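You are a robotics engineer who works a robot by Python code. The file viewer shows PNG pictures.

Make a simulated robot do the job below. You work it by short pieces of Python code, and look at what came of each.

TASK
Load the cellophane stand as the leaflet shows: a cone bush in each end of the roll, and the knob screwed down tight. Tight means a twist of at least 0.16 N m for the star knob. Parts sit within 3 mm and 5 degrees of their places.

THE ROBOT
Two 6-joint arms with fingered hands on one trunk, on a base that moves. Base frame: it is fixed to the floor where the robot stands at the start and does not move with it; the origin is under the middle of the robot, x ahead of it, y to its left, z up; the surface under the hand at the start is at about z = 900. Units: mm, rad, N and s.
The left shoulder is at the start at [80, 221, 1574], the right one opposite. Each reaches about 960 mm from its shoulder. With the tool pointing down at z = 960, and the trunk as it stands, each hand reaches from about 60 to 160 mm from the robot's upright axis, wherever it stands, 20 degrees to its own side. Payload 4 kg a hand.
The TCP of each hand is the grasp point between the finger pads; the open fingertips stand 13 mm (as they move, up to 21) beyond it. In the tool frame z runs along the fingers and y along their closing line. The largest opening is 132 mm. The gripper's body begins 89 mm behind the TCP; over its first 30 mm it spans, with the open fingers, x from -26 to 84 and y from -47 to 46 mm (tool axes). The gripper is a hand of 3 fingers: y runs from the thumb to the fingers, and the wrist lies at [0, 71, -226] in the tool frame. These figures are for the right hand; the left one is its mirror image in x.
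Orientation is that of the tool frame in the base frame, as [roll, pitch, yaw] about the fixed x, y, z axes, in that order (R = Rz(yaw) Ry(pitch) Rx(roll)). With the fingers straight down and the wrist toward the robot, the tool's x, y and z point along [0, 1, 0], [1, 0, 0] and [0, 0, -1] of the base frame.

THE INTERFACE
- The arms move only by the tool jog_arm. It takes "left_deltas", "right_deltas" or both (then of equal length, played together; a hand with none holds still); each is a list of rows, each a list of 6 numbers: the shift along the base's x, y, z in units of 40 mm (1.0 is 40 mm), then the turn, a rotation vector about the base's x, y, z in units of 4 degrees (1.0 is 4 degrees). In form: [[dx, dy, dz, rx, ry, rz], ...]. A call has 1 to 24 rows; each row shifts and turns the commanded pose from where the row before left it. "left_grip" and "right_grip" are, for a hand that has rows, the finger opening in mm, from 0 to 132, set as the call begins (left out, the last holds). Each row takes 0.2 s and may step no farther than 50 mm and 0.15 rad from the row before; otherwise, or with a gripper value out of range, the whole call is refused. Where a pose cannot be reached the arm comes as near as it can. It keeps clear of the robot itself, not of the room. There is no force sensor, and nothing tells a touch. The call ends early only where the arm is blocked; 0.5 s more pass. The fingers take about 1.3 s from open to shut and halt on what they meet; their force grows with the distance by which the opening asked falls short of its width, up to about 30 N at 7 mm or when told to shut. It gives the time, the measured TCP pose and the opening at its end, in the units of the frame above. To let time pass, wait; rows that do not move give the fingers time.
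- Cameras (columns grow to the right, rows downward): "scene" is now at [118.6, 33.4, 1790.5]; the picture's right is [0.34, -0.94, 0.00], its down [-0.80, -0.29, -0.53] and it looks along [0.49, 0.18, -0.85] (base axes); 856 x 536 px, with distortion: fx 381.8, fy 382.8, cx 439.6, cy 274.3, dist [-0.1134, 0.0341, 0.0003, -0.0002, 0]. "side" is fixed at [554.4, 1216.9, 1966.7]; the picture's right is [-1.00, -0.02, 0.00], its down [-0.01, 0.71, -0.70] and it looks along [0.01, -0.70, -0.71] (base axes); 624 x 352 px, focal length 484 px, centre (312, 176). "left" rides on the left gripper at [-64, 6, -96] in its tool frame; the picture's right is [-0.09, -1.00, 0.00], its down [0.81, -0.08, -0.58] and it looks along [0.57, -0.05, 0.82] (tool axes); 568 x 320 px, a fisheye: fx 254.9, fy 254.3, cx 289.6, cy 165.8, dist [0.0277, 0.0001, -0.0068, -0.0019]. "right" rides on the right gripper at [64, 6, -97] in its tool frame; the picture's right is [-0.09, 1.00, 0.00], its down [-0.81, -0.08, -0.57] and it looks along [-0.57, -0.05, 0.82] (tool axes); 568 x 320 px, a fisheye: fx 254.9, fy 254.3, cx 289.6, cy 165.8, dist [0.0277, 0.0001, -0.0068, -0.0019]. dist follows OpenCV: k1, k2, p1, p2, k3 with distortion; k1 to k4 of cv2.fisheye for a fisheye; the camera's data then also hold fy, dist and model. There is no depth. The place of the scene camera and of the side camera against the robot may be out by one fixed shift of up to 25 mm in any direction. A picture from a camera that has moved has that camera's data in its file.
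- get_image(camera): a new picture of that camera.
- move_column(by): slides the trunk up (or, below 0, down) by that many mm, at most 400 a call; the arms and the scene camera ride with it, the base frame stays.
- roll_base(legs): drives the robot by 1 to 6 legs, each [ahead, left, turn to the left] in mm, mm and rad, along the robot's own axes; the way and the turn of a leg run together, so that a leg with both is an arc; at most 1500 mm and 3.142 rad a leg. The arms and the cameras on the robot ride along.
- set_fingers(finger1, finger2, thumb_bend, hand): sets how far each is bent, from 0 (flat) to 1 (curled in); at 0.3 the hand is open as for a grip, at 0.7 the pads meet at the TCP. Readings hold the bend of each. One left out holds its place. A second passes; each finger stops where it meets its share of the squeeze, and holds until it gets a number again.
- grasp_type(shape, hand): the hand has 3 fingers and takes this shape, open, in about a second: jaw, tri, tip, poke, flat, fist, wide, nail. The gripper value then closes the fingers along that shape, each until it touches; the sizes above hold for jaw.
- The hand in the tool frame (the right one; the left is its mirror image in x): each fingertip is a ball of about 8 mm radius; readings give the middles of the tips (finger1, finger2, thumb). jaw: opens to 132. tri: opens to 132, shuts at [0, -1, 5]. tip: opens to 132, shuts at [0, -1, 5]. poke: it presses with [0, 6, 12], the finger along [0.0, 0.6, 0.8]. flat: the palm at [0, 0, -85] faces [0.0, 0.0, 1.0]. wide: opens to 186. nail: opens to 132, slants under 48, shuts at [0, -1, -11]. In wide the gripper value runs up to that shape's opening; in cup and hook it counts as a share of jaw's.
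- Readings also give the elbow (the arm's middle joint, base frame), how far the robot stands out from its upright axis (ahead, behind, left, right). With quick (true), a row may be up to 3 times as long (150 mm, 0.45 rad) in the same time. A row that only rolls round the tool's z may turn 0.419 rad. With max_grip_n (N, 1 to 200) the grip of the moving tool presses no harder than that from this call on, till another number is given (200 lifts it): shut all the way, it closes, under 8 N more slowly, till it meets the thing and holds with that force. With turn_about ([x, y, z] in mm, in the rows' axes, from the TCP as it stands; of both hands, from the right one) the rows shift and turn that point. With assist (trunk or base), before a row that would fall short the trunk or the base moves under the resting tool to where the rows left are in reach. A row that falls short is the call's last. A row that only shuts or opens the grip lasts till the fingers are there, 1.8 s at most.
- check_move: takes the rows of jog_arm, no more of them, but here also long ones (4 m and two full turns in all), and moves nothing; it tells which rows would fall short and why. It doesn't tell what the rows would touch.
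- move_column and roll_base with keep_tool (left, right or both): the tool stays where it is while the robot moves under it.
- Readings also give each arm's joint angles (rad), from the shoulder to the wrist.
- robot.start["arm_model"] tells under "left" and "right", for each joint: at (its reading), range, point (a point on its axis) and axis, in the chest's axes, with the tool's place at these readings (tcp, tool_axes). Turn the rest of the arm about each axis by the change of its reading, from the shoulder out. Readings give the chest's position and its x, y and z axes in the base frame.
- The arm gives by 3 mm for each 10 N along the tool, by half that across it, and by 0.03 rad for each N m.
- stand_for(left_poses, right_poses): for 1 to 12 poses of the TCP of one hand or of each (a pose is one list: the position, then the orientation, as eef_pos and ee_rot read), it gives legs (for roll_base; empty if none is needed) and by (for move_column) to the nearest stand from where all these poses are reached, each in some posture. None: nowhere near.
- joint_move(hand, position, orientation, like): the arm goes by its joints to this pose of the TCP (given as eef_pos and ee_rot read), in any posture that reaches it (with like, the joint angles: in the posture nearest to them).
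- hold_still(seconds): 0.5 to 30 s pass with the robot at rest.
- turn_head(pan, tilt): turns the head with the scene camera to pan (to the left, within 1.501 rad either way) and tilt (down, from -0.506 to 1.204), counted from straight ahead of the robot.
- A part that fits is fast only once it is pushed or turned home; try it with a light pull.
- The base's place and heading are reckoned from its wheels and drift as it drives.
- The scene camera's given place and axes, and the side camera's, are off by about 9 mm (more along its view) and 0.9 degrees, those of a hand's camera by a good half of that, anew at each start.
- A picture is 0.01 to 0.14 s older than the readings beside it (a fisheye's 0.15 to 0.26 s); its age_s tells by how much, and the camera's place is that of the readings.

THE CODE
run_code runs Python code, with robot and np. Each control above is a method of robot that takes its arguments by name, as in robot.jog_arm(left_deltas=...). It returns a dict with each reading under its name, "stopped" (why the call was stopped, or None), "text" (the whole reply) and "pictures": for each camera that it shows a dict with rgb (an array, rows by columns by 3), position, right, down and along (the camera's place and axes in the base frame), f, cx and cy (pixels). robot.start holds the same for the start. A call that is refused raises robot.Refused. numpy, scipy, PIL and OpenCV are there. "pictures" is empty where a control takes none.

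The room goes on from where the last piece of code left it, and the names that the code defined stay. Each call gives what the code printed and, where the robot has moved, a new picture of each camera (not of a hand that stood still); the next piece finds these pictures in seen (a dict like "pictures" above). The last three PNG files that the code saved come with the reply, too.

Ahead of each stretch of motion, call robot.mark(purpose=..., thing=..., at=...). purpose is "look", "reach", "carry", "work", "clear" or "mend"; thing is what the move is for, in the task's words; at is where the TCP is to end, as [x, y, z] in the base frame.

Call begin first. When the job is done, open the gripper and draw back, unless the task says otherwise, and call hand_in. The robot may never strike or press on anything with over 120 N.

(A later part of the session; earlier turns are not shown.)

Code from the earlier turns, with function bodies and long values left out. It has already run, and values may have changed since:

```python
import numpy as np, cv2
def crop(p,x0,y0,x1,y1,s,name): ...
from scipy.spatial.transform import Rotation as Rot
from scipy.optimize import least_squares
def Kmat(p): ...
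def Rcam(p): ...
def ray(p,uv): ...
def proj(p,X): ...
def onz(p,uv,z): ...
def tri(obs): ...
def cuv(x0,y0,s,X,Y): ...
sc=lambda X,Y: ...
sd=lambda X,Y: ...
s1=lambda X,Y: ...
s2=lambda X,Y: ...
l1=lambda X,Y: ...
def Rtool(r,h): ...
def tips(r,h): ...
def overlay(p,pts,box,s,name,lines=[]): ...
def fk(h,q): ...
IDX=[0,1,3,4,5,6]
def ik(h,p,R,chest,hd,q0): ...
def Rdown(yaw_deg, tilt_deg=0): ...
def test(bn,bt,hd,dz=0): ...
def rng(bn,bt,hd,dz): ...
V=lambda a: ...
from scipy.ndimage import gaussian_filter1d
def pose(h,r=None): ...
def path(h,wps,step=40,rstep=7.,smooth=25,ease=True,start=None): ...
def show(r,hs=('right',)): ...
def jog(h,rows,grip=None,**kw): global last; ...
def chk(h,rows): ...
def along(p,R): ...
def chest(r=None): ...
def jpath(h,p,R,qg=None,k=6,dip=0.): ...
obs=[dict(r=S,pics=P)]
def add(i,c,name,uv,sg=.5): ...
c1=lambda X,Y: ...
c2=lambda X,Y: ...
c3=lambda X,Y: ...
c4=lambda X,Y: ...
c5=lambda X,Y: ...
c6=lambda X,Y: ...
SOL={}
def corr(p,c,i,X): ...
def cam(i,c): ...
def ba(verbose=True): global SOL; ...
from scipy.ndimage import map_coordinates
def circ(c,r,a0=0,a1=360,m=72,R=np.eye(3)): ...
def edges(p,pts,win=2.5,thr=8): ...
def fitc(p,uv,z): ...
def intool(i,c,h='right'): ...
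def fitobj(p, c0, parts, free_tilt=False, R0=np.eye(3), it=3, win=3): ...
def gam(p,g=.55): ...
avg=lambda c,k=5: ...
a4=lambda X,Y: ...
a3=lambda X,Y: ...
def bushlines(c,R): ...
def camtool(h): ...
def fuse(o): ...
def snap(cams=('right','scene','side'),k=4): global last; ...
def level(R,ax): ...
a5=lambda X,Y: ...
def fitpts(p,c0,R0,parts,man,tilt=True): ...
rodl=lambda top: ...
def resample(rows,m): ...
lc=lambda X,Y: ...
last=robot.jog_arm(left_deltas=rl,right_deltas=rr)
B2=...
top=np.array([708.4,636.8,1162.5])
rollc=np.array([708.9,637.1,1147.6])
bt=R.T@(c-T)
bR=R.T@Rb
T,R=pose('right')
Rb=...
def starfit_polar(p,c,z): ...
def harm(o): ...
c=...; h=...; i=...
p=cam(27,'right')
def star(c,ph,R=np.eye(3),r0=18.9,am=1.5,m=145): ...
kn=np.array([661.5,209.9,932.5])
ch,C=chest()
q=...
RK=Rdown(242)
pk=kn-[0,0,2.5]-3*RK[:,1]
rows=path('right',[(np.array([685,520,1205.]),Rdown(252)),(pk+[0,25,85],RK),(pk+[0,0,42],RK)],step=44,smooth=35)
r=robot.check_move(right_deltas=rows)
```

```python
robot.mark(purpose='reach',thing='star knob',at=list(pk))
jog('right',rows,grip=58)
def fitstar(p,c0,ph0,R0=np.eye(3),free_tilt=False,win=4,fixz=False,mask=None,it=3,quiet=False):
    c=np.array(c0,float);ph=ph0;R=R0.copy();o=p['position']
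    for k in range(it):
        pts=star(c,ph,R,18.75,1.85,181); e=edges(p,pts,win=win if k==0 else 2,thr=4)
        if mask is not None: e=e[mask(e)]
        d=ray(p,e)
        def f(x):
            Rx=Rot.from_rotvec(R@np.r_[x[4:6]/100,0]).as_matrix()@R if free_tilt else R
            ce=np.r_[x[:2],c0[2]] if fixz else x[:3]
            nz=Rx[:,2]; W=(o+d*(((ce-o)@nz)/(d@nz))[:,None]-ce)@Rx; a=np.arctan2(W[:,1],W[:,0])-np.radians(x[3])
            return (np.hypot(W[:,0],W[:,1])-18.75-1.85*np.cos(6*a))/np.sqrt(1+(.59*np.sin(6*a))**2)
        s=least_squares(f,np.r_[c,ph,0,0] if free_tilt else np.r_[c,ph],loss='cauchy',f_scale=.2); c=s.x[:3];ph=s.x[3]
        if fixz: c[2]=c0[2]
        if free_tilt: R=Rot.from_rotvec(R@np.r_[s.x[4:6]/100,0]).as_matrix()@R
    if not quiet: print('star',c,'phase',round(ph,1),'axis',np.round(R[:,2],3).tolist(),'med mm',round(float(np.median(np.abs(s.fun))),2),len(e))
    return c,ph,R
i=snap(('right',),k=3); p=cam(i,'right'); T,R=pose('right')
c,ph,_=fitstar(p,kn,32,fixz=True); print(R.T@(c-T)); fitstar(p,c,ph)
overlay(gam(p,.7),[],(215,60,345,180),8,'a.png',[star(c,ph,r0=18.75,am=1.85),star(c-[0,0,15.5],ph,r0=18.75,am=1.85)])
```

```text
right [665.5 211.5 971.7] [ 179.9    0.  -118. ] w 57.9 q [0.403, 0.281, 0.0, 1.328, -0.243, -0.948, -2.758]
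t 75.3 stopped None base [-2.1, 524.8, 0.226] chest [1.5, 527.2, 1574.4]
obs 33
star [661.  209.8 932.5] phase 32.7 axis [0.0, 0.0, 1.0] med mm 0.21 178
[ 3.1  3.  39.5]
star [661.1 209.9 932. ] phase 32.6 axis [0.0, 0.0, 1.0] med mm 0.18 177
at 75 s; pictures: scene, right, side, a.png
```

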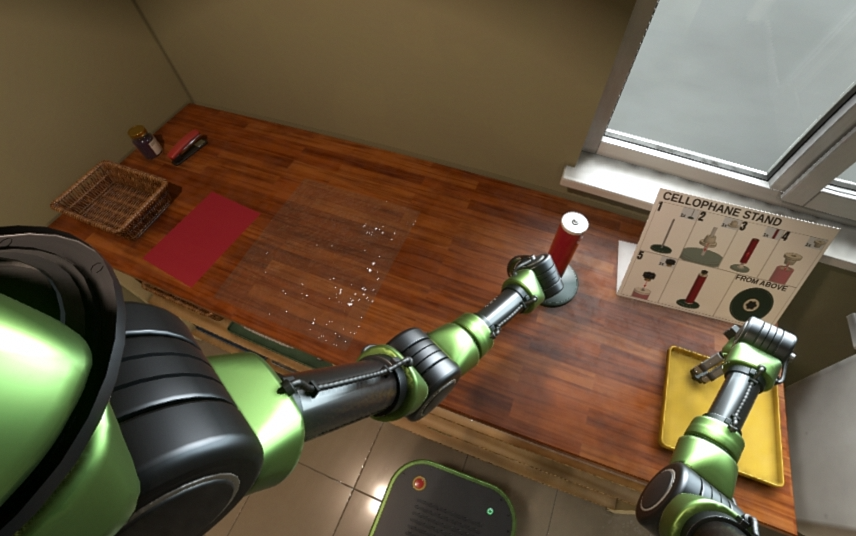

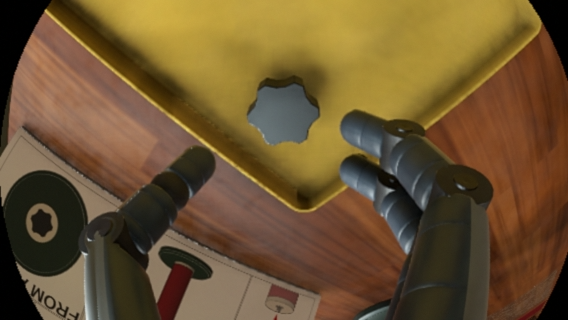

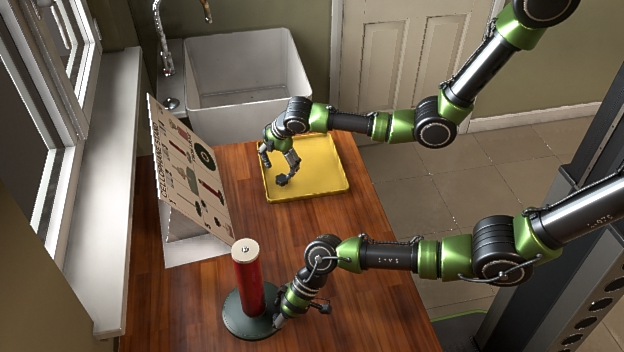

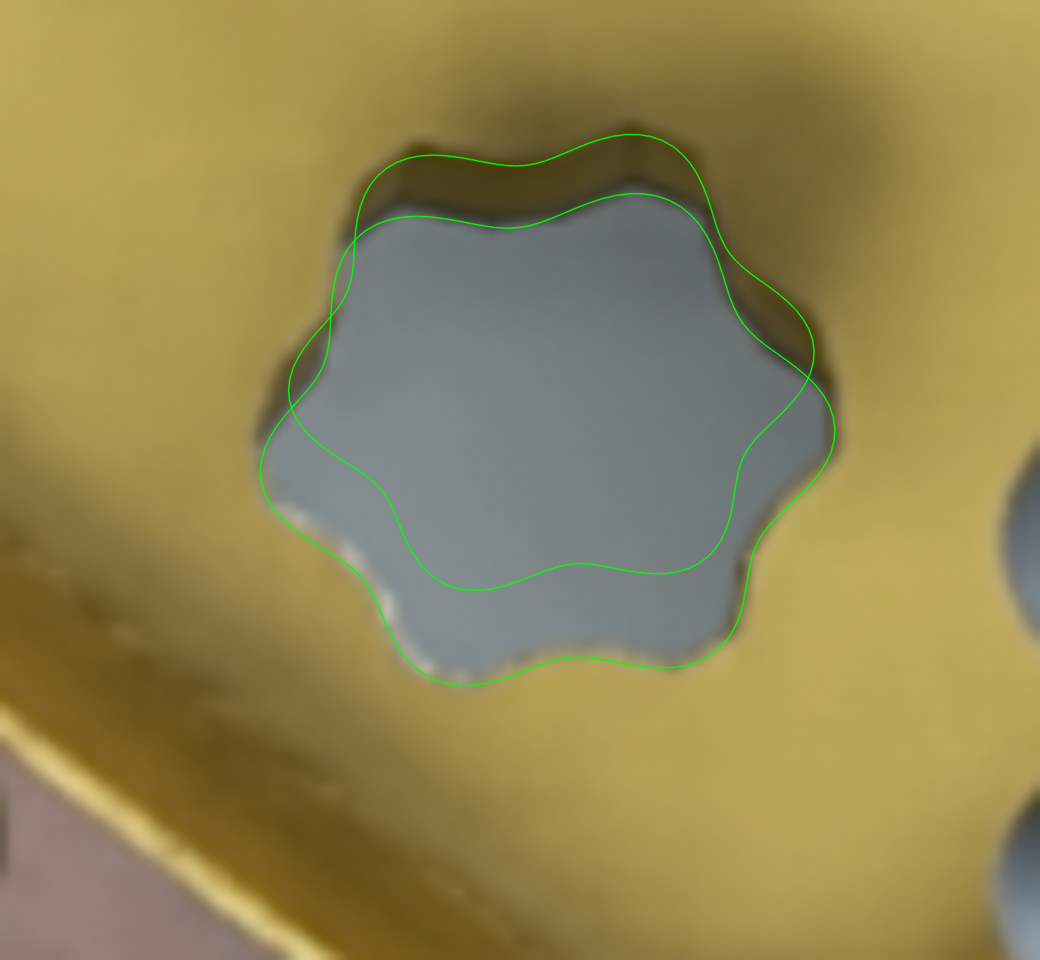

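```python
kn=c.copy(); pk=kn-RK@np.array([0,3,-4.5])
jog('right',path('right',[(pk,RK)],step=15))
i=snap(('right',),k=3); p=cam(i,'right'); T,R=pose('right')
c,ph,_=fitstar(p,kn,ph,win=5); e=R.T@(c-T); print(e)
overlay(gam(p,.7),tips(last,'right'),(180,90,390,230),5.5,'a.png',[star(c,ph,r0=18.75,am=1.85),star(c-[0,0,15.5],ph,r0=18.75,am=1.85)])
```

```text
right [663.5 207.8 927.1] [-180.     0.4 -118.4] w 57.9 q [0.415, 0.291, 0.0, 1.183, -0.264, -0.815, -2.716]
t 76.6 stopped None base [-2.1, 524.8, 0.226] chest [1.6, 527.1, 1574.4]
obs 34
star [661.9 210.8 930.4] phase 32.3 axis [0.0, 0.0, 1.0] med mm 0.19 180
[-2.5  2.6 -3.2]
at 77 s; pictures: scene, right, side, a.png
```

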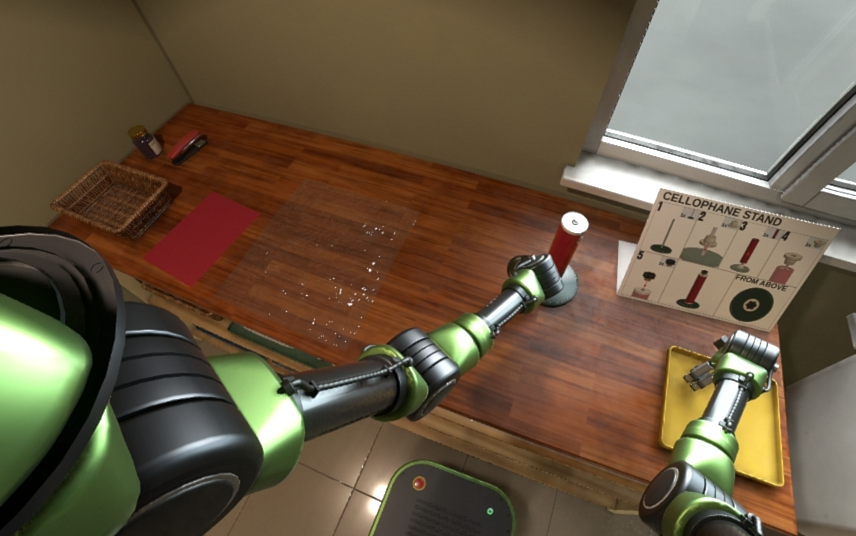

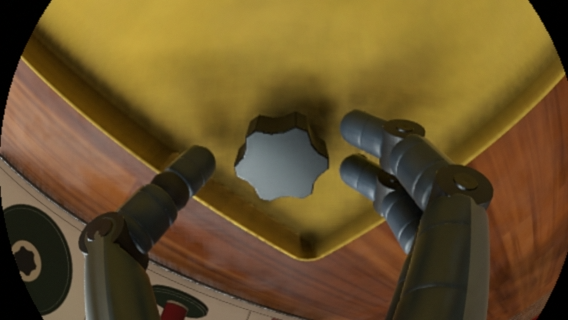

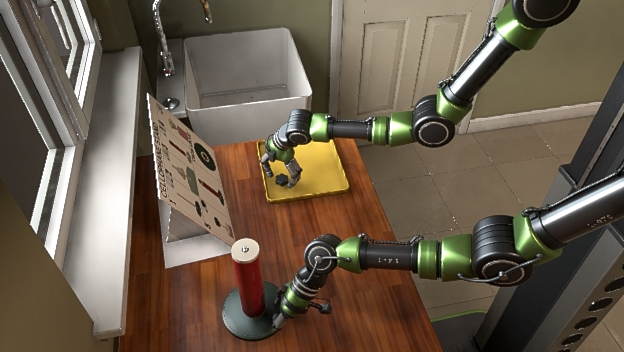

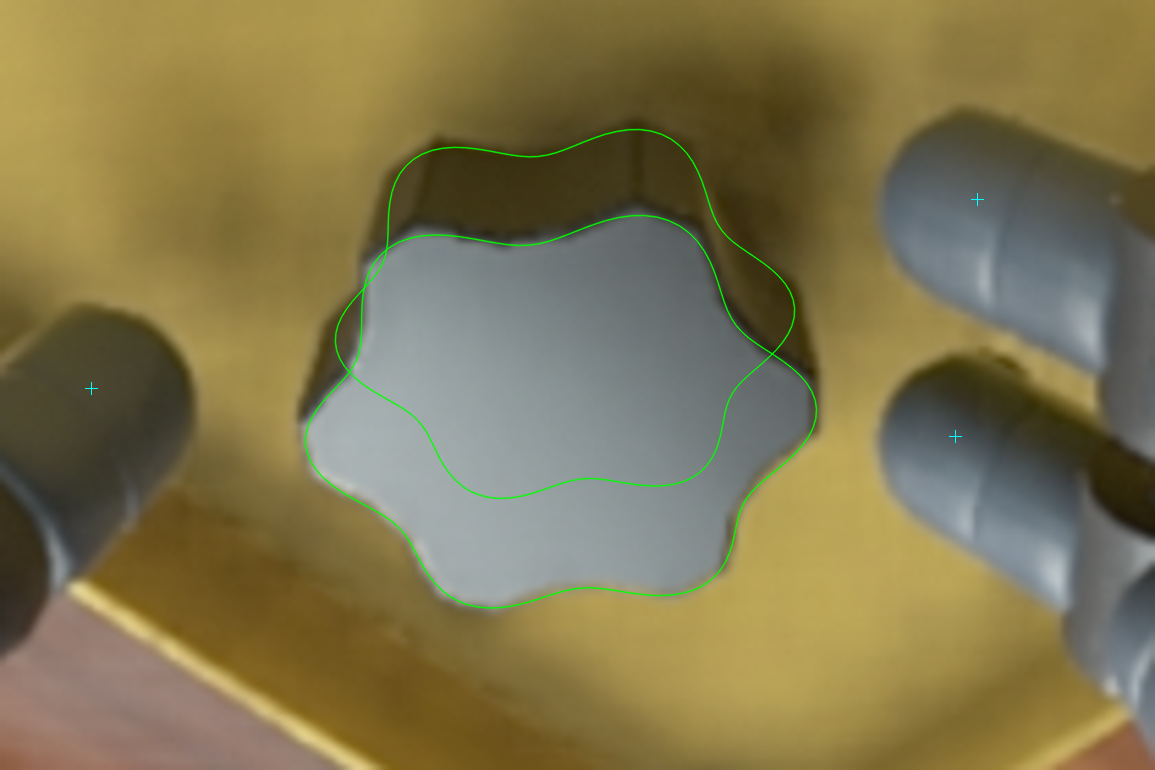

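```python
d=R@np.array([-2.0,-.3,.3])
jog('right',[list(d/40)+[0,0,0],[0]*6,[0]*6,[0]*6],grip=0,max_grip_n=12)
T,R=pose('right')
robot.mark(purpose='carry',thing='star knob',at=[709,637,1184])
jog('right',path('right',[(T+[0,0,22],None),(T+[0,12,55],None)],step=22,smooth=6))
i=snap(('right','side'),k=3); iK=i; p=cam(i,'right'); T,R=pose('right')
c,ph,Rk=fitstar(p,T+R@[0,3,-4],ph,win=5); print(R.T@(c-T))
c,ph,Rk=fitstar(p,c,ph,win=2,free_tilt=True); e=R.T@(c-T); print(e)
overlay(gam(p,.7),tips(last,'right'),(180,90,390,230),5.5,'a.png',[star(c,ph,Rk,r0=18.75,am=1.85),star(c-16.5*Rk[:,2],ph,Rk,r0=18.75,am=1.85)])
```

```text
right [664.7 208.2 927.9] [ 180.     0.4 -118.4] w 34.0 q [0.414, 0.297, 0.0, 1.175, -0.267, -0.812, -2.712]
t 78.0 stopped None base [-2.1, 524.8, 0.226] chest [1.5, 527.2, 1574.4]
right [664.5 221.5 982. ] [ 180.     0.4 -118.4] w 34.6 q [0.386, 0.267, 0.0, 1.377, -0.253, -0.984, -2.735]
t 79.3 stopped None base [-2.1, 524.8, 0.226] chest [1.6, 527.2, 1574.4]
obs 35
star [662.6 223.1 985.6] phase 30.9 axis [0.0, 0.0, 1.0] med mm 0.21 180
[-1.5  2.  -4.2]
star [662.5 223.  985.9] phase 30.4 axis [-0.011, 0.026, 1.0] med mm 0.14 178
[-1.4  2.1 -4.5]
at 79 s; pictures: scene, right, side, a.png
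```

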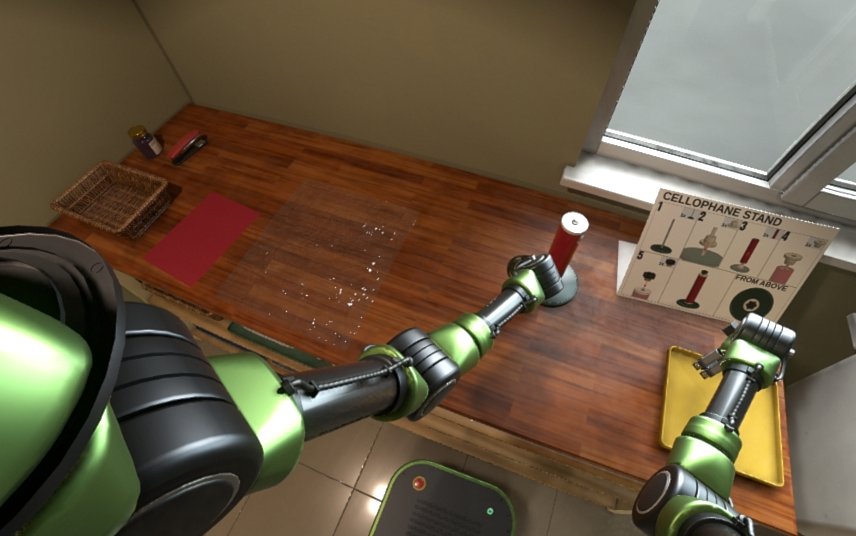

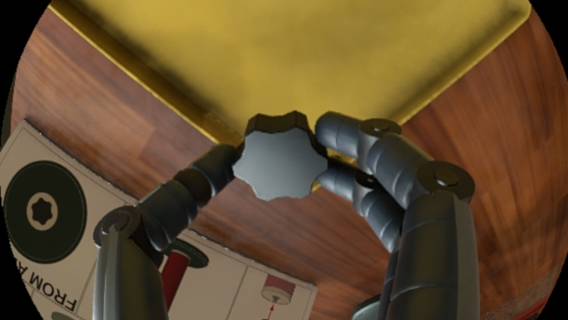

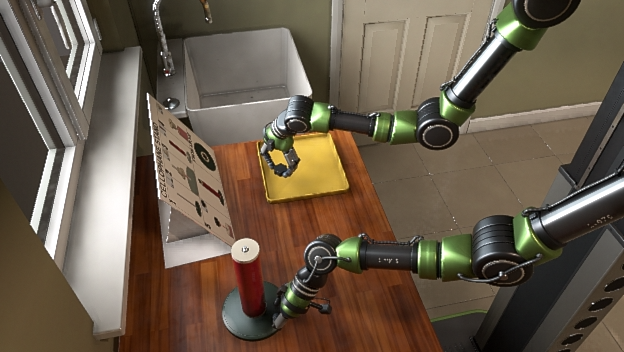

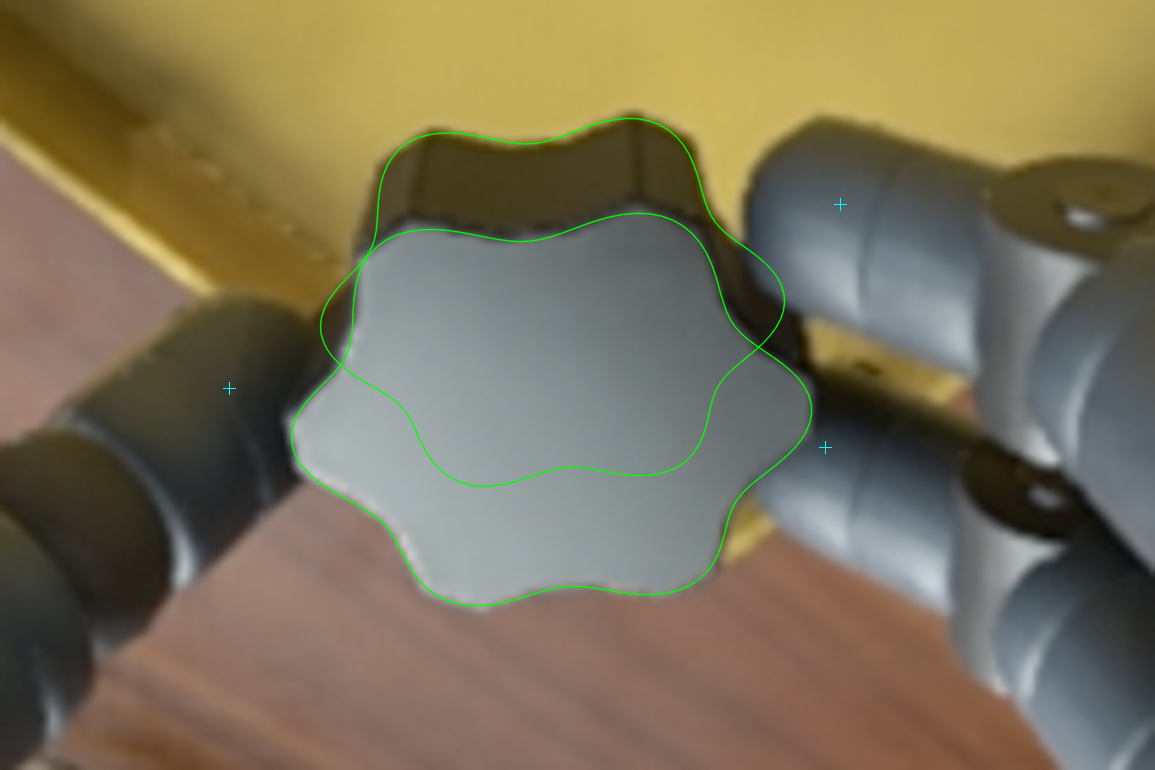

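```python
kt=e.copy(); kph=ph-(np.degrees(last['right_ee_rot'][2])%360)   # lobe phase relative to the hand's yaw
RS=Rdown(285)
tg=top+[0,0,26.7+37]-RS@kt
rows=path('right',[(np.array([672,360,1170.]),Rdown(256)),(tg+[-12,-70,6],Rdown(279)),(tg,RS)],step=44,smooth=40)
r=robot.check_move(right_deltas=rows); print(len(rows),r['text'][:300])
if 'every row' in r['text']:
    jog('right',rows)
    i=snap(('right','side'),k=3); p=cam(i,'right'); T,R=pose('right'); yaw=np.degrees(last['right_ee_rot'][2])%360
    c,ph,Rk=fitstar(p,T+R@kt,kph+yaw,win=3,free_tilt=True); print(R.T@(c-T))
    fl,_=fitobj(p,[708.8,637.1,1155.5],[(0,29.1,175,395)],win=5)
    overlay(gam(p,.8),[],(205,40,355,215),6,'a.png',[star(c,ph,Rk,r0=18.75,am=1.85),circ(fl,29.1),circ(fl+[-.4,-.3,7],3.5)])
```

```text
13 every row is in reach
right fingertips at the last pose, as now bent (base frame): [[691.0, 617.0, 1219.0], [686.0, 640.0, 1219.0], [737.0, 641.0, 1220.0]]
right [ 714.3  635.3 1223.4] [-179.7   -0.3  -74.9] w 34.4 q [-0.279, 0.714, 0.0, 1.374, -0.162, -1.401, -2.932]
t 82.5 stopped None base [-2.1, 524.8, 0.226] chest [2.0, 528.1, 1574.5]
obs 36
star [ 711.5  634.8 1228.8] phase 73.3 axis [-0.044, 0.012, 0.999] med mm 0.17 173
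[-1.3  2.6 -4.7]
fit [ 708.5  637.8 1154.7] axis [0.0, 0.0, 1.0] med px 0.2 [31]
at 83 s; pictures: scene, right, side, a.png
```

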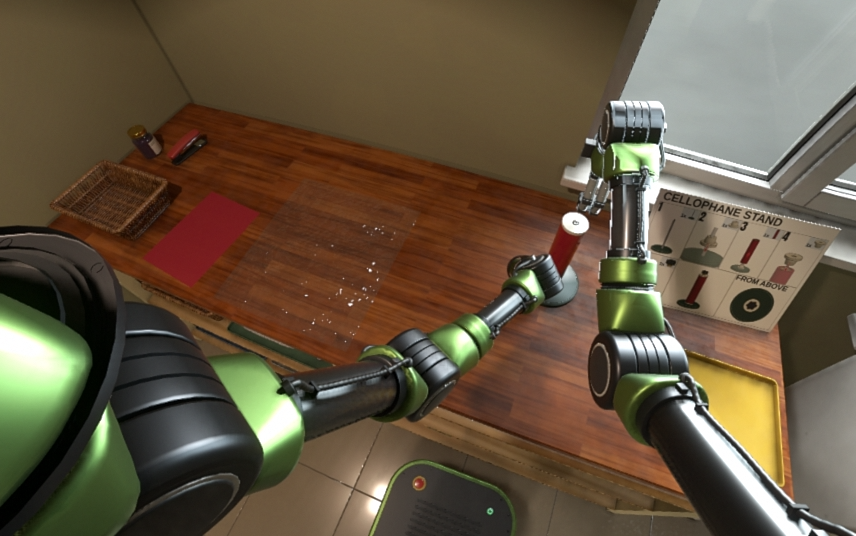

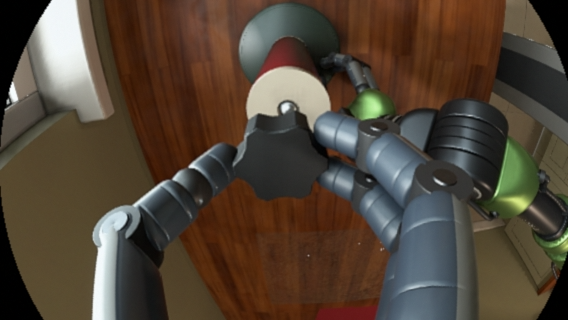

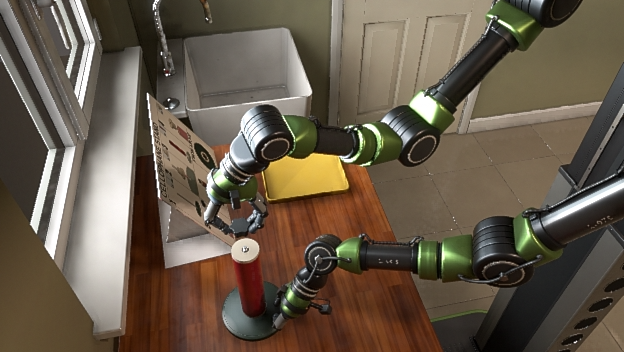

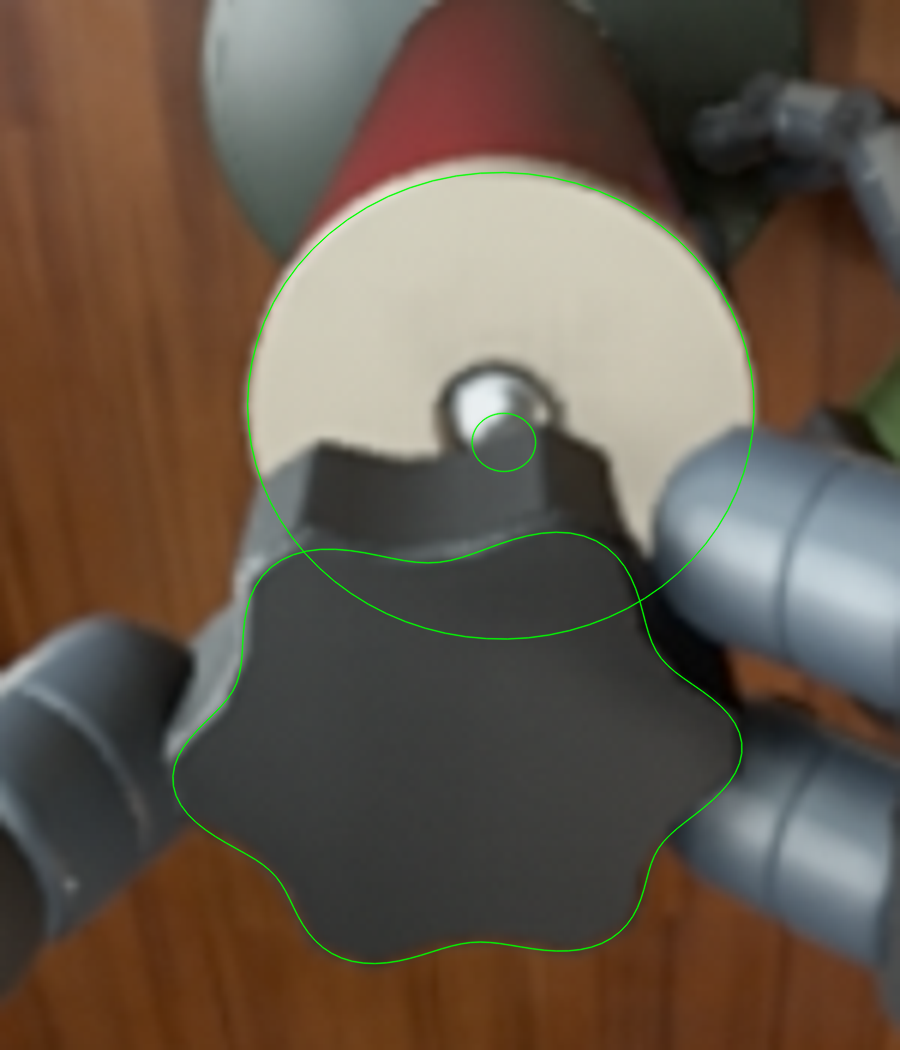

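```python
kt=R.T@(c-T)
jog('right',[[-2.2/40,1.6/40,-9/40,0,0,0],[-1.5/40,1.1/40,-14/40,0,0,0],[0,0,-10/40,0,0,0],[0,0,-4/40,0,0,0]])
def look(fa=(185,385),tilt=False,name='a.png'):
    global c,ph,fl,T,R,yaw,p,i
    i=snap(('right','side'),k=3); p=cam(i,'right'); T,R=pose('right'); yaw=np.degrees(last['right_ee_rot'][2])%360
    c,ph,Rk=fitstar(p,T+R@kt,kph+yaw,win=3,free_tilt=tilt)
    fl,_=fitobj(p,[708.6,637.4,1155.2],[(0,29.1,yaw-75,yaw+65)],win=4)
    print('knob in tool',R.T@(c-T),'knob-flange',c-fl,'phase rel',round((ph-yaw+30)%60-30,1))
    overlay(gam(p,.8),[],(205,60,355,225),6,name,[star(c,ph,Rk,r0=18.75,am=1.85),circ(fl,29.1),circ(fl-[0,0,7],29.1)])
look()
overlay(cam(i,'side'),[],(220,215,280,275),14,'b.png',[star(c,ph,r0=18.75,am=1.85),circ(fl,29.1)])
```

```text
right [ 710.5  639.5 1185.9] [-179.7   -0.3  -74.9] w 34.4 q [-0.29, 0.667, 0.0, 1.34, -0.173, -1.321, -2.906]
t 84.0 stopped None base [-2.1, 524.8, 0.226] chest [1.9, 528.2, 1574.5]
obs 37
star [ 706.6  639.7 1189.4] phase 74.5 axis [0.0, 0.0, 1.0] med mm 0.24 173
fit [ 708.7  637.1 1154. ] axis [0.0, 0.0, 1.0] med px 0.16 [23]
knob in tool [-1.8  2.4 -3.9] knob-flange [-2.1  2.7 35.4] phase rel 29.4
at 84 s; pictures: scene, right, side, a.png, b.png
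```

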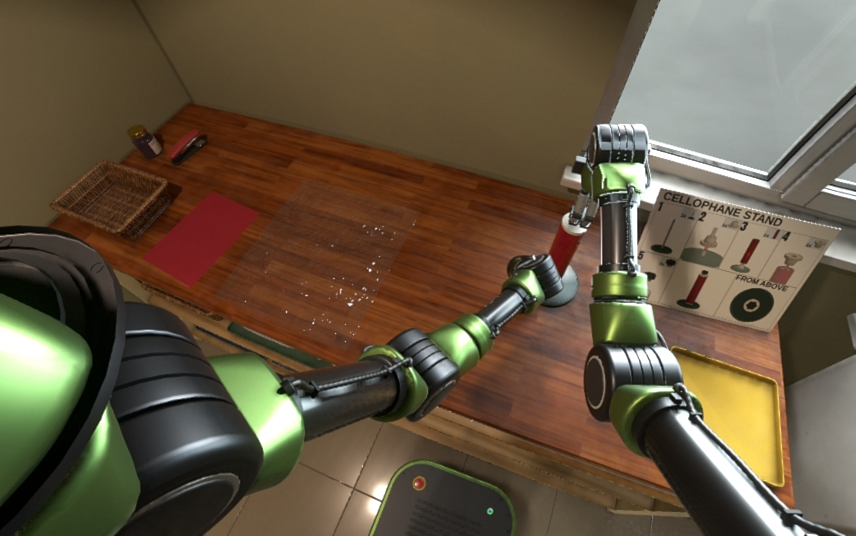

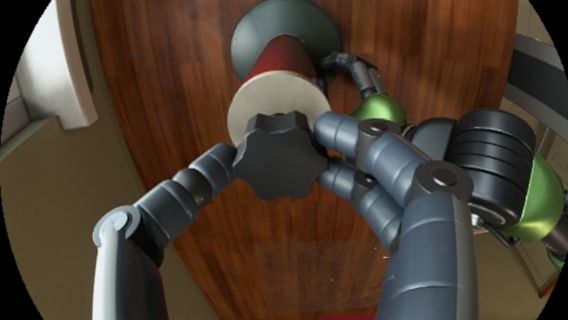

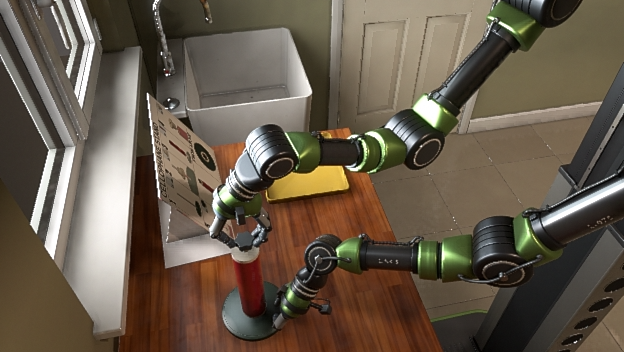

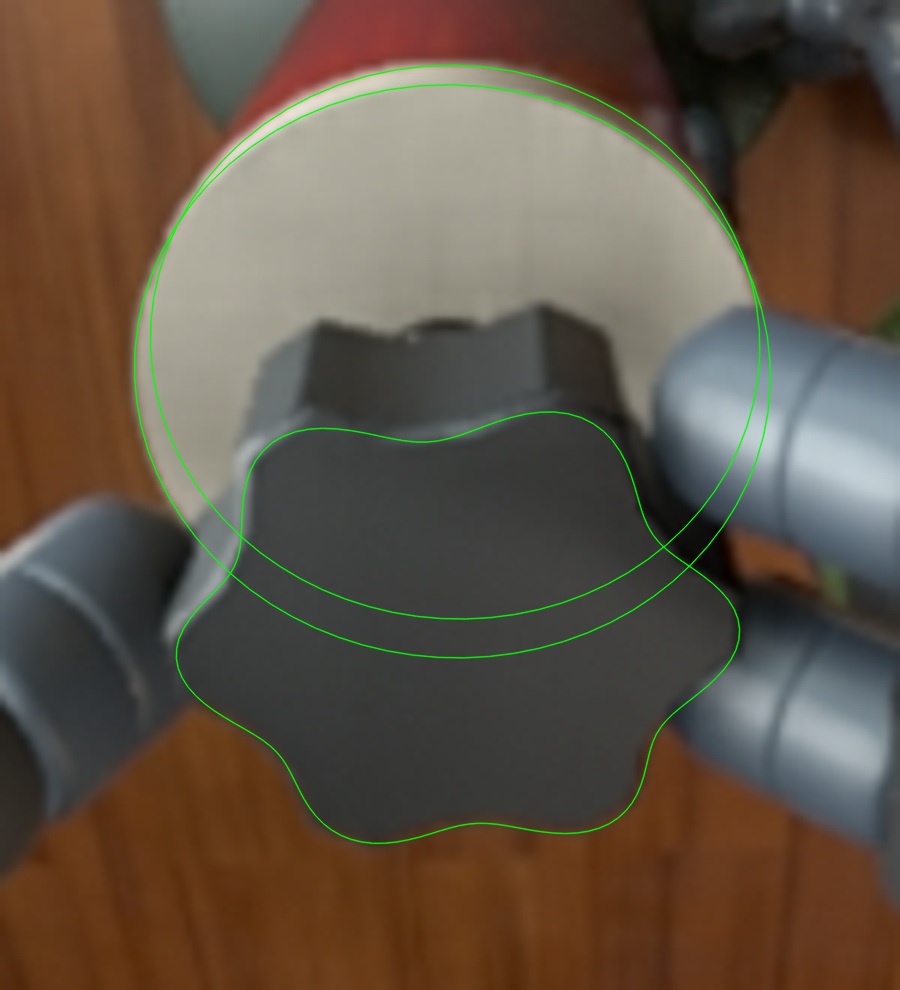

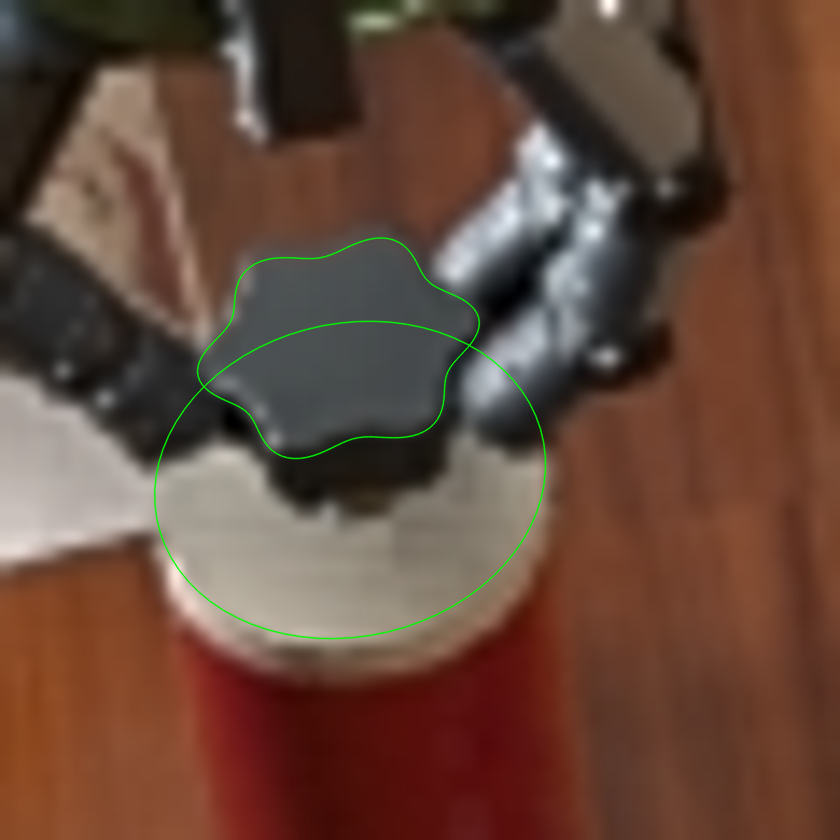

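```python
def fitfl(p,c0,parts,z,win=2.5):
    c=np.array([c0[0],c0[1],z],float)
    for k in range(3):
        E=[edges(p,circ(c+[0,0,dz],r,a0,a1,max(10,int((a1-a0)/4))),win=win if k==0 else 1.5,thr=5) for dz,r,a0,a1 in parts]
        W=[(onz(p,e,z+dz)[:,:2],r) for e,(dz,r,_,_) in zip(E,parts) if len(e)>1]
        s=least_squares(lambda x:np.concatenate([np.linalg.norm(w-x,axis=1)-r for w,r in W]),c[:2],loss='cauchy',f_scale=.2); c[:2]=s.x
    return c,float(np.median(np.abs(s.fun)))
def rel2(i,c,ph,yaw,z=1155.2,save=None):
    ph_,ps=cam(i,'right'),cam(i,'side')
    fh,e1=fitfl(ph_,[708.6,637.2],[(0,29.1,yaw-100,yaw-55),(0,29.1,yaw+45,yaw+70),(-7,29.1,yaw-35,yaw-5),(0,29.1,yaw-5,yaw+40)],z,win=3.5)
    fs,e2=fitfl(ps,[707.5,640],[(0,29.1,5,40),(0,29.1,130,175),(-7,29.1,45,110)],z)
    sh=fs-fh
    ks,_,_=fitstar(ps,c+sh,ph,fixz=True,win=1.6,quiet=True)
    ps2=dict(ps); ps2['position']=ps['position']-sh
    k,err=tri([(ph_,proj(ph_,c)),(ps2,proj(ps,ks))])
    print('flange',fh,round(e1,2),'side shift',sh,round(e2,2),'knob',k,'rel',k-fh,'miss',round(err[0],2))
    if save: overlay(ps,[],(220,215,280,275),14,save,[star(ks,ph,r0=18.75,am=1.85),circ(fs,29.1),circ(fs-[0,0,7],29.1),circ(ks-[0,0,26.7],9.5)])
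    return k,fh
k,fh=rel2(i,c,ph,yaw,save='a.png'); print(R.T@(k-T))
k6,fh6=rel2(36,np.array([711.5,634.8,1228.8]),73.3,285.1,save='b.png'); T6,R6=pose('right',obs[36]['r']); print(R6.T@(k6-T6))
```

```text
flange [ 708.6  636.7 1155.2] 0.1 side shift [-1.5  9.1  0. ] 0.27 knob [ 706.   639.6 1189.4] rel [-2.6  2.9 34.2] miss 0.59
[-1.9  3.  -3.9]
flange [ 708.6  637.7 1155.2] 0.14 side shift [-0.6  3.3  0. ] 0.23 knob [ 712.5  633.  1231.6] rel [ 3.9 -4.7 76.4] miss 0.84
[ 0.7  2.1 -7.5]
at 84 s; pictures: a.png, b.png
```

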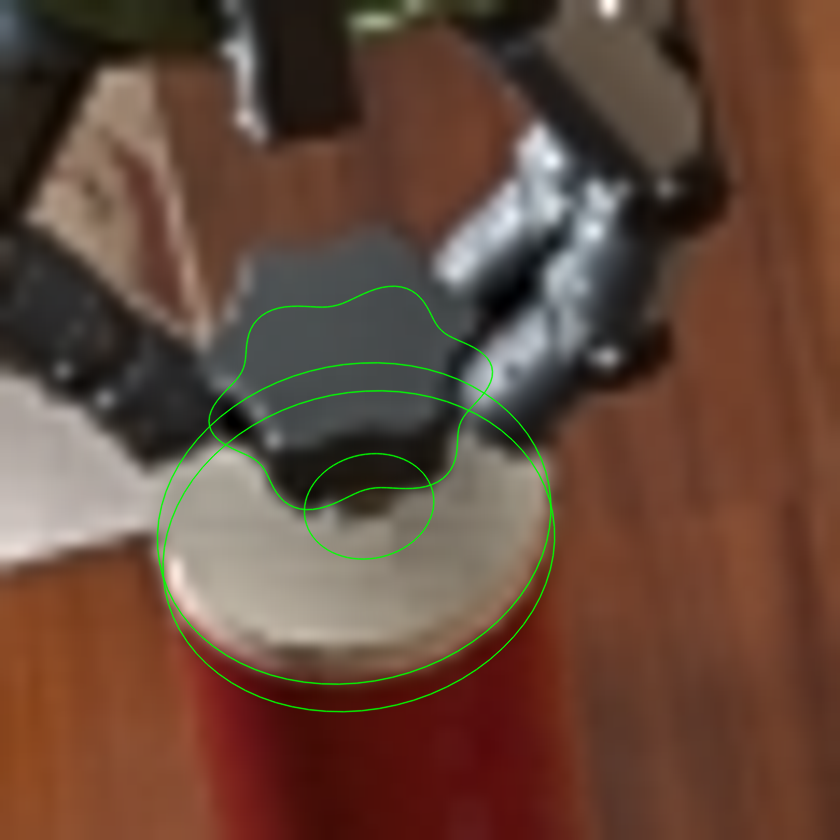

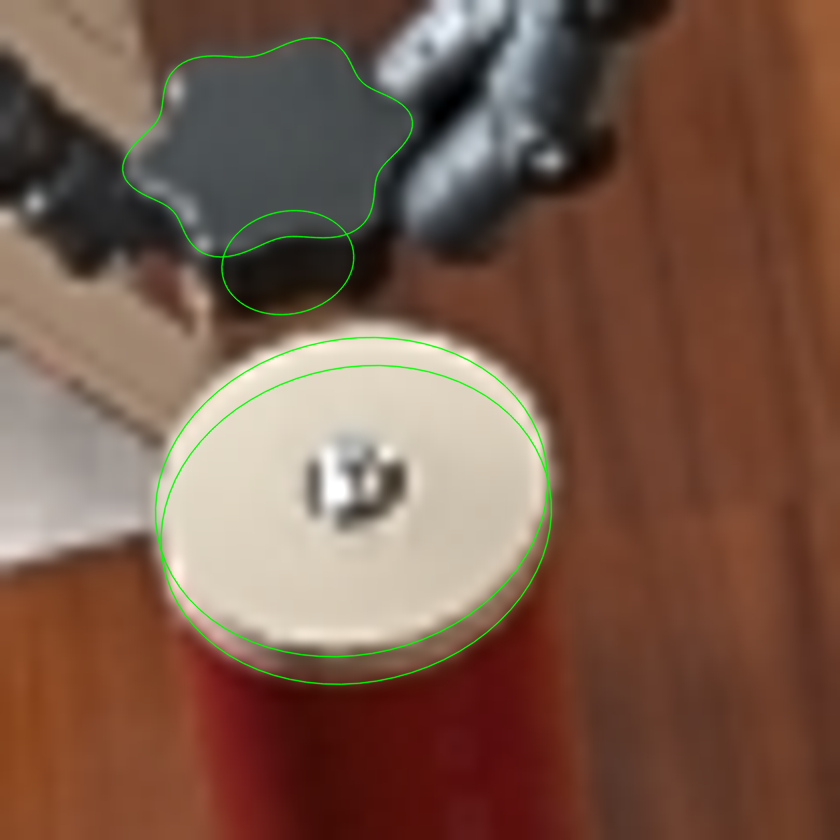

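```python
ps=cam(36,'side'); fs,e2=fitfl(ps,[708.2,638.5],[(0,29.1,0,360)],1155.2,win=1.5); print(fs,e2)
def rel2(i,c,ph,yaw,z=1155.2,save=None):
    ph_,ps=cam(i,'right'),cam(i,'side')
    fh,e1=fitfl(ph_,[708.6,637.2],[(0,29.1,yaw-100,yaw-55),(0,29.1,yaw+45,yaw+70),(-7,29.1,yaw-35,yaw-5),(0,29.1,yaw-5,yaw+40)],z,win=3.5)
    sh=fs-fh
    ks,_,_=fitstar(ps,c+sh+[0,-1.5,0],ph,fixz=True,win=1.3,quiet=True)
    ps2=dict(ps); ps2['position']=ps['position']-sh
    k,err=tri([(ph_,proj(ph_,c)),(ps2,proj(ps,ks))])
    print('flange',fh,round(e1,2),'knob',k,'rel',k-fh,'miss',round(err[0],2))
    if save: overlay(ps,[],(220,215,280,275),14,save,[star(ks,ph,r0=18.75,am=1.85),circ(fs,29.1),circ(fs-[0,0,7],29.1),circ(ks-[0,0,26.7],9.5)])
    return k,fh
k,fh=rel2(i,c,ph,yaw,save='a.png'); print(R.T@(k-T))
k6,fh6=rel2(36,np.array([711.5,634.8,1228.8]),73.3,285.1); print(R6.T@(k6-T6))
```

```text
[ 707.9  639.3 1155.2] 0.44617439710567197
flange [ 708.6  636.7 1155.2] 0.1 knob [ 707.   637.7 1192.3] rel [-1.6  1.  37.1] miss 0.19
[ 0.2  2.6 -6.8]
flange [ 708.6  637.7 1155.2] 0.14 knob [ 711.3  633.7 1230.3] rel [ 2.7 -4.  75.1] miss 0.33
[-0.3  3.1 -6.2]
at 84 s; pictures: a.png
```

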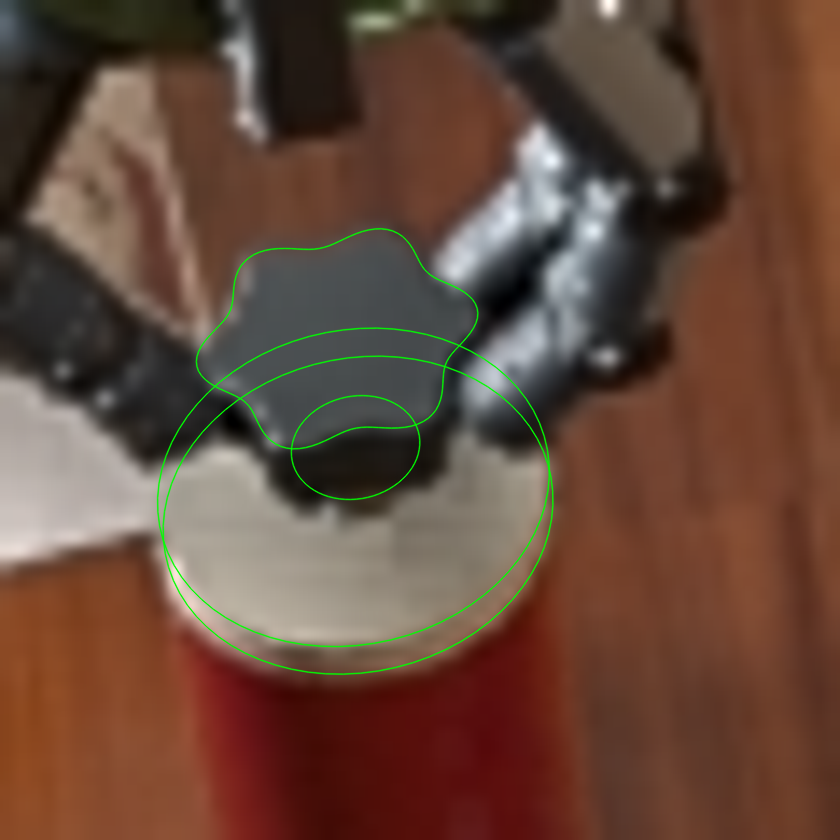

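```python
jog('right',[[1.3/40,-1.2/40,0,0,0,0],[0,0,-2/40,0,0,0],[0,0,-2.5/40,0,0,0]])
look()
k,fh=rel2(i,c,ph,yaw,save='b.png'); print(R.T@(k-T))
```

```text
right [ 711.2  637.6 1180.8] [-179.9   -0.2  -74.9] w 34.4 q [-0.286, 0.665, 0.0, 1.33, -0.169, -1.311, -2.908]
t 85.1 stopped None base [-2.1, 524.8, 0.226] chest [1.7, 528.5, 1574.5]
obs 38
star [ 707.8  637.9 1185.3] phase 74.2 axis [0.0, 0.0, 1.0] med mm 0.2 171
fit [ 708.9  637.4 1145.9] axis [0.0, 0.0, 1.0] med px 0.19 [25]
knob in tool [-1.4  2.6 -4.5] knob-flange [-1.1  0.5 39.4] phase rel 29.2
flange [ 708.3  636.9 1155.2] 0.09 knob [ 707.8  636.2 1187.6] rel [-0.5 -0.7 32.4] miss 0.18
[ 0.2  3.  -6.8]
at 85 s; pictures: scene, right, side, a.png, b.png
```

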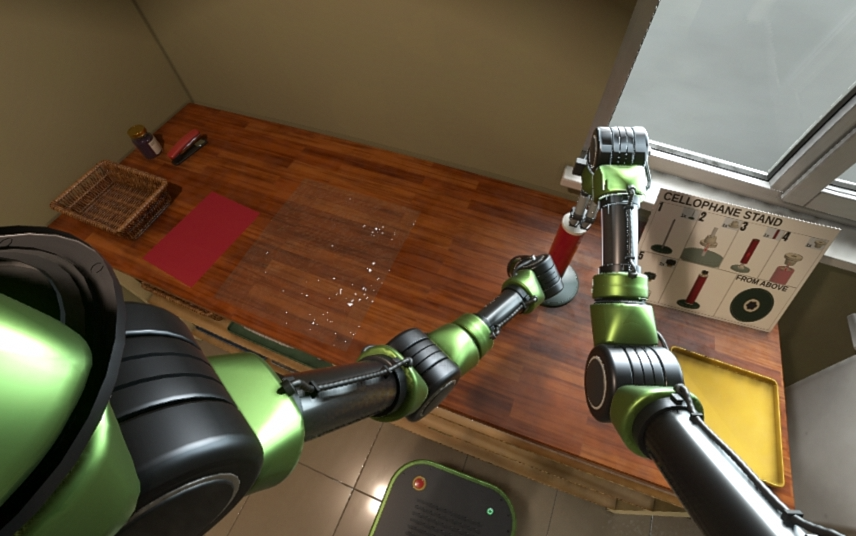

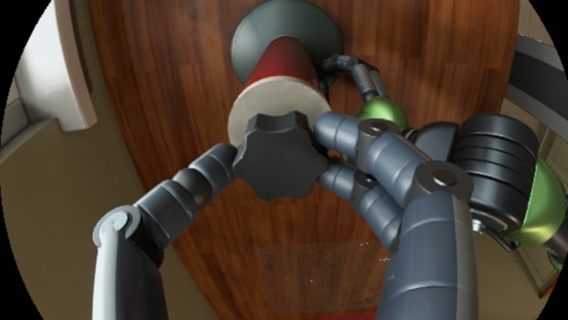

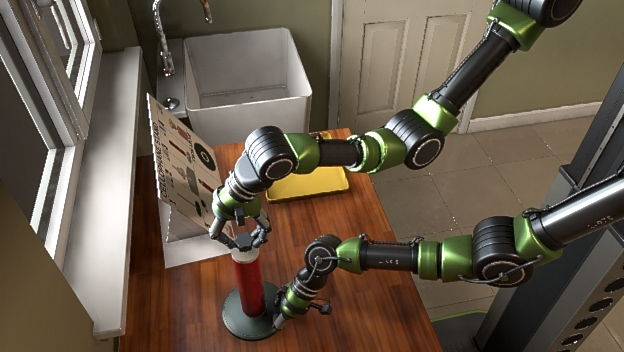

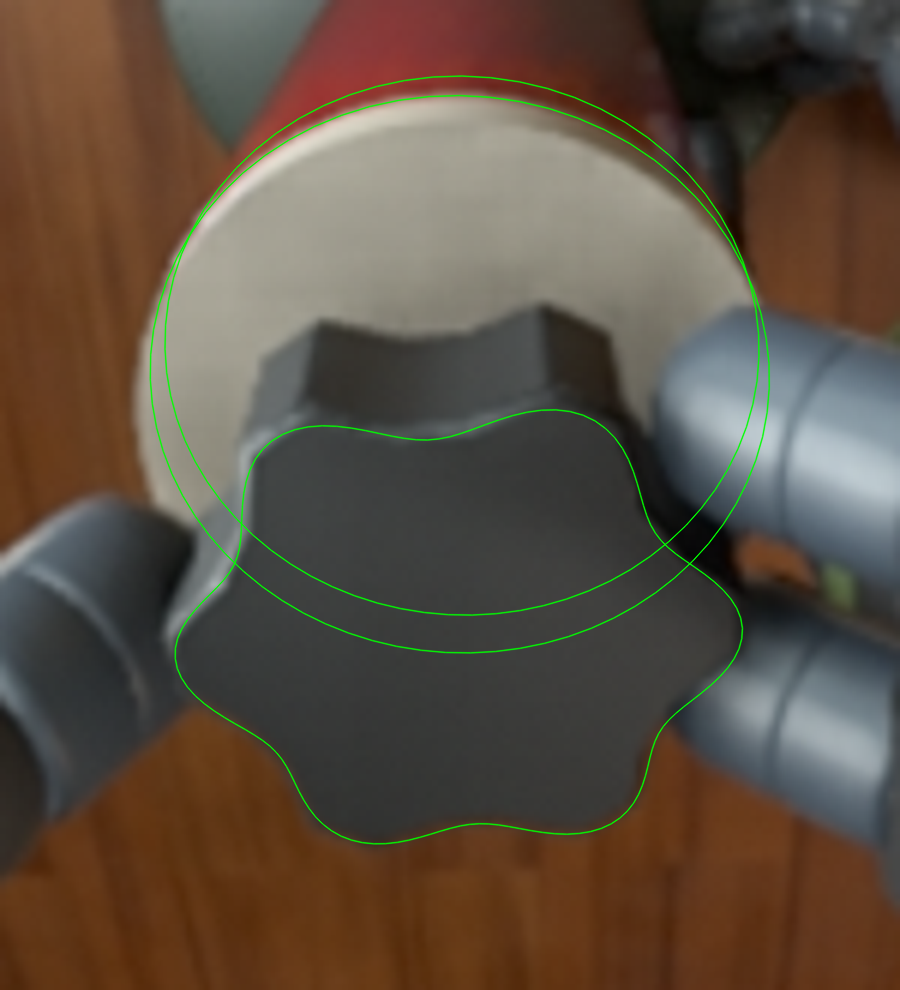

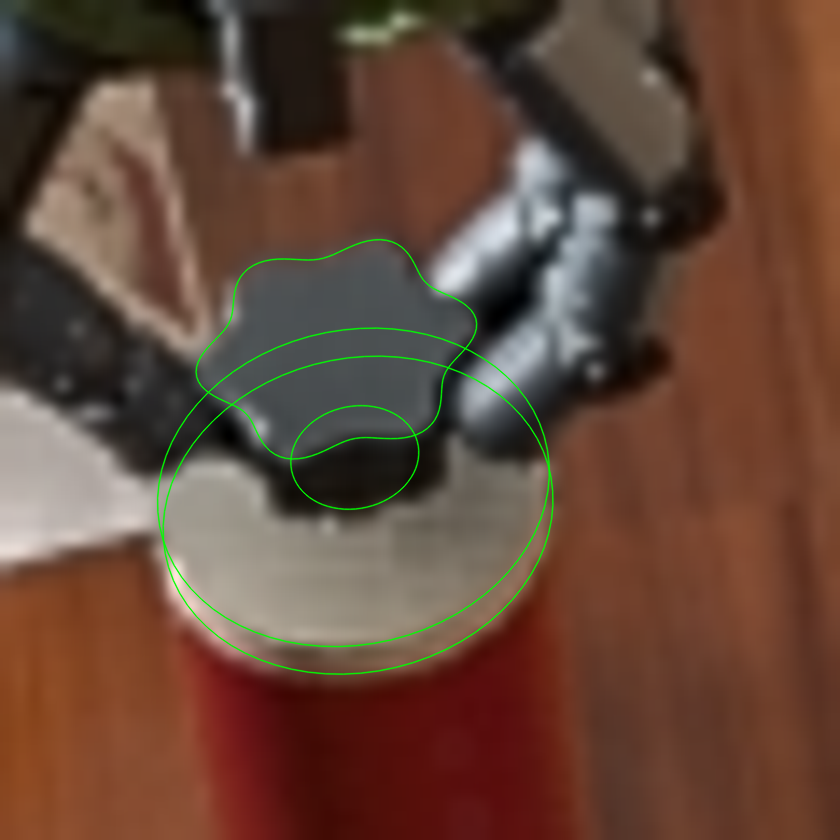

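```python
kt=np.array([-.6,2.8,-5.5])
def turnrows(deg,dz=0.,per=8.3,pivot=(0,2.9),y0=None,shift=(0,0)):
    y0=np.degrees(last['right_ee_rot'][2])%360 if y0 is None else y0
    m=int(np.ceil(abs(deg)/per)); rows=[]
    for j in range(m):
        a,b=y0+deg*j/m,y0+deg*(j+1)/m; d=-(Rdown(b)-Rdown(a))@np.r_[pivot,0]+np.r_[shift,dz]/m
        rows.append([float(x) for x in np.r_[d/40,0,0,deg/m/4]])
    return rows
rr=[[0,0,-1.5/40,0,0,0],[0,0,-1/40,0,0,0]]+turnrows(-101,dz=-1)
rl=[[0,0,-1.5/40,0,0,0],[0,0,-1.5/40,0,0,0]]+[[0]*6]*(len(rr)-2)
r=robot.check_move(right_deltas=rr); print(r['text'][:200])
if 'every row' in r['text']:
    robot.mark(purpose='work',thing='star knob',at=[710,637,1178])
    last=robot.jog_arm(left_deltas=rl,right_deltas=rr); show(last,('right','left'))
    look(); k,fh=rel2(i,c,ph,yaw,save='b.png'); print(R.T@(k-T))
```

```text
every row is in reach
right fingertips at the last pose, as now bent (base frame): [[694.0, 657.0, 1173.0], [718.0, 659.0, 1173.0], [710.0, 609.0, 1175.0]]
right [ 709.8  634.7 1180.1] [-179.8    0.1 -175.7] w 32.9 q [-0.349, 1.033, 0.0, 0.63, -0.658, -1.958, -1.23]
left [647.7 656.6 931.5] [172.3 -24.8 -15.2] w 15.3 q [-0.454, 0.463, 0.0, 0.897, -0.665, -1.012, -1.218]
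t 88.6 stopped None base [-2.1, 524.8, 0.226] chest [2.1, 529.2, 1573.7]
obs 39
star [ 710.1  637.4 1185.2] phase -26.6 axis [0.0, 0.0, 1.0] med mm 0.18 176
fit [ 710.2  638.1 1143.1] axis [0.0, 0.0, 1.0] med px 0.09 [25]
knob in tool [-1.4  2.8 -5.2] knob-flange [-0.2 -0.7 42. ] phase rel 29.1
flange [ 709.1  638.4 1155.2] 0.1 knob [ 709.7  637.5 1185.5] rel [ 0.7 -0.9 30.3] miss 0.08
[-1.1  2.9 -5.5]
at 89 s; pictures: scene, right, side, a.png, b.png
```

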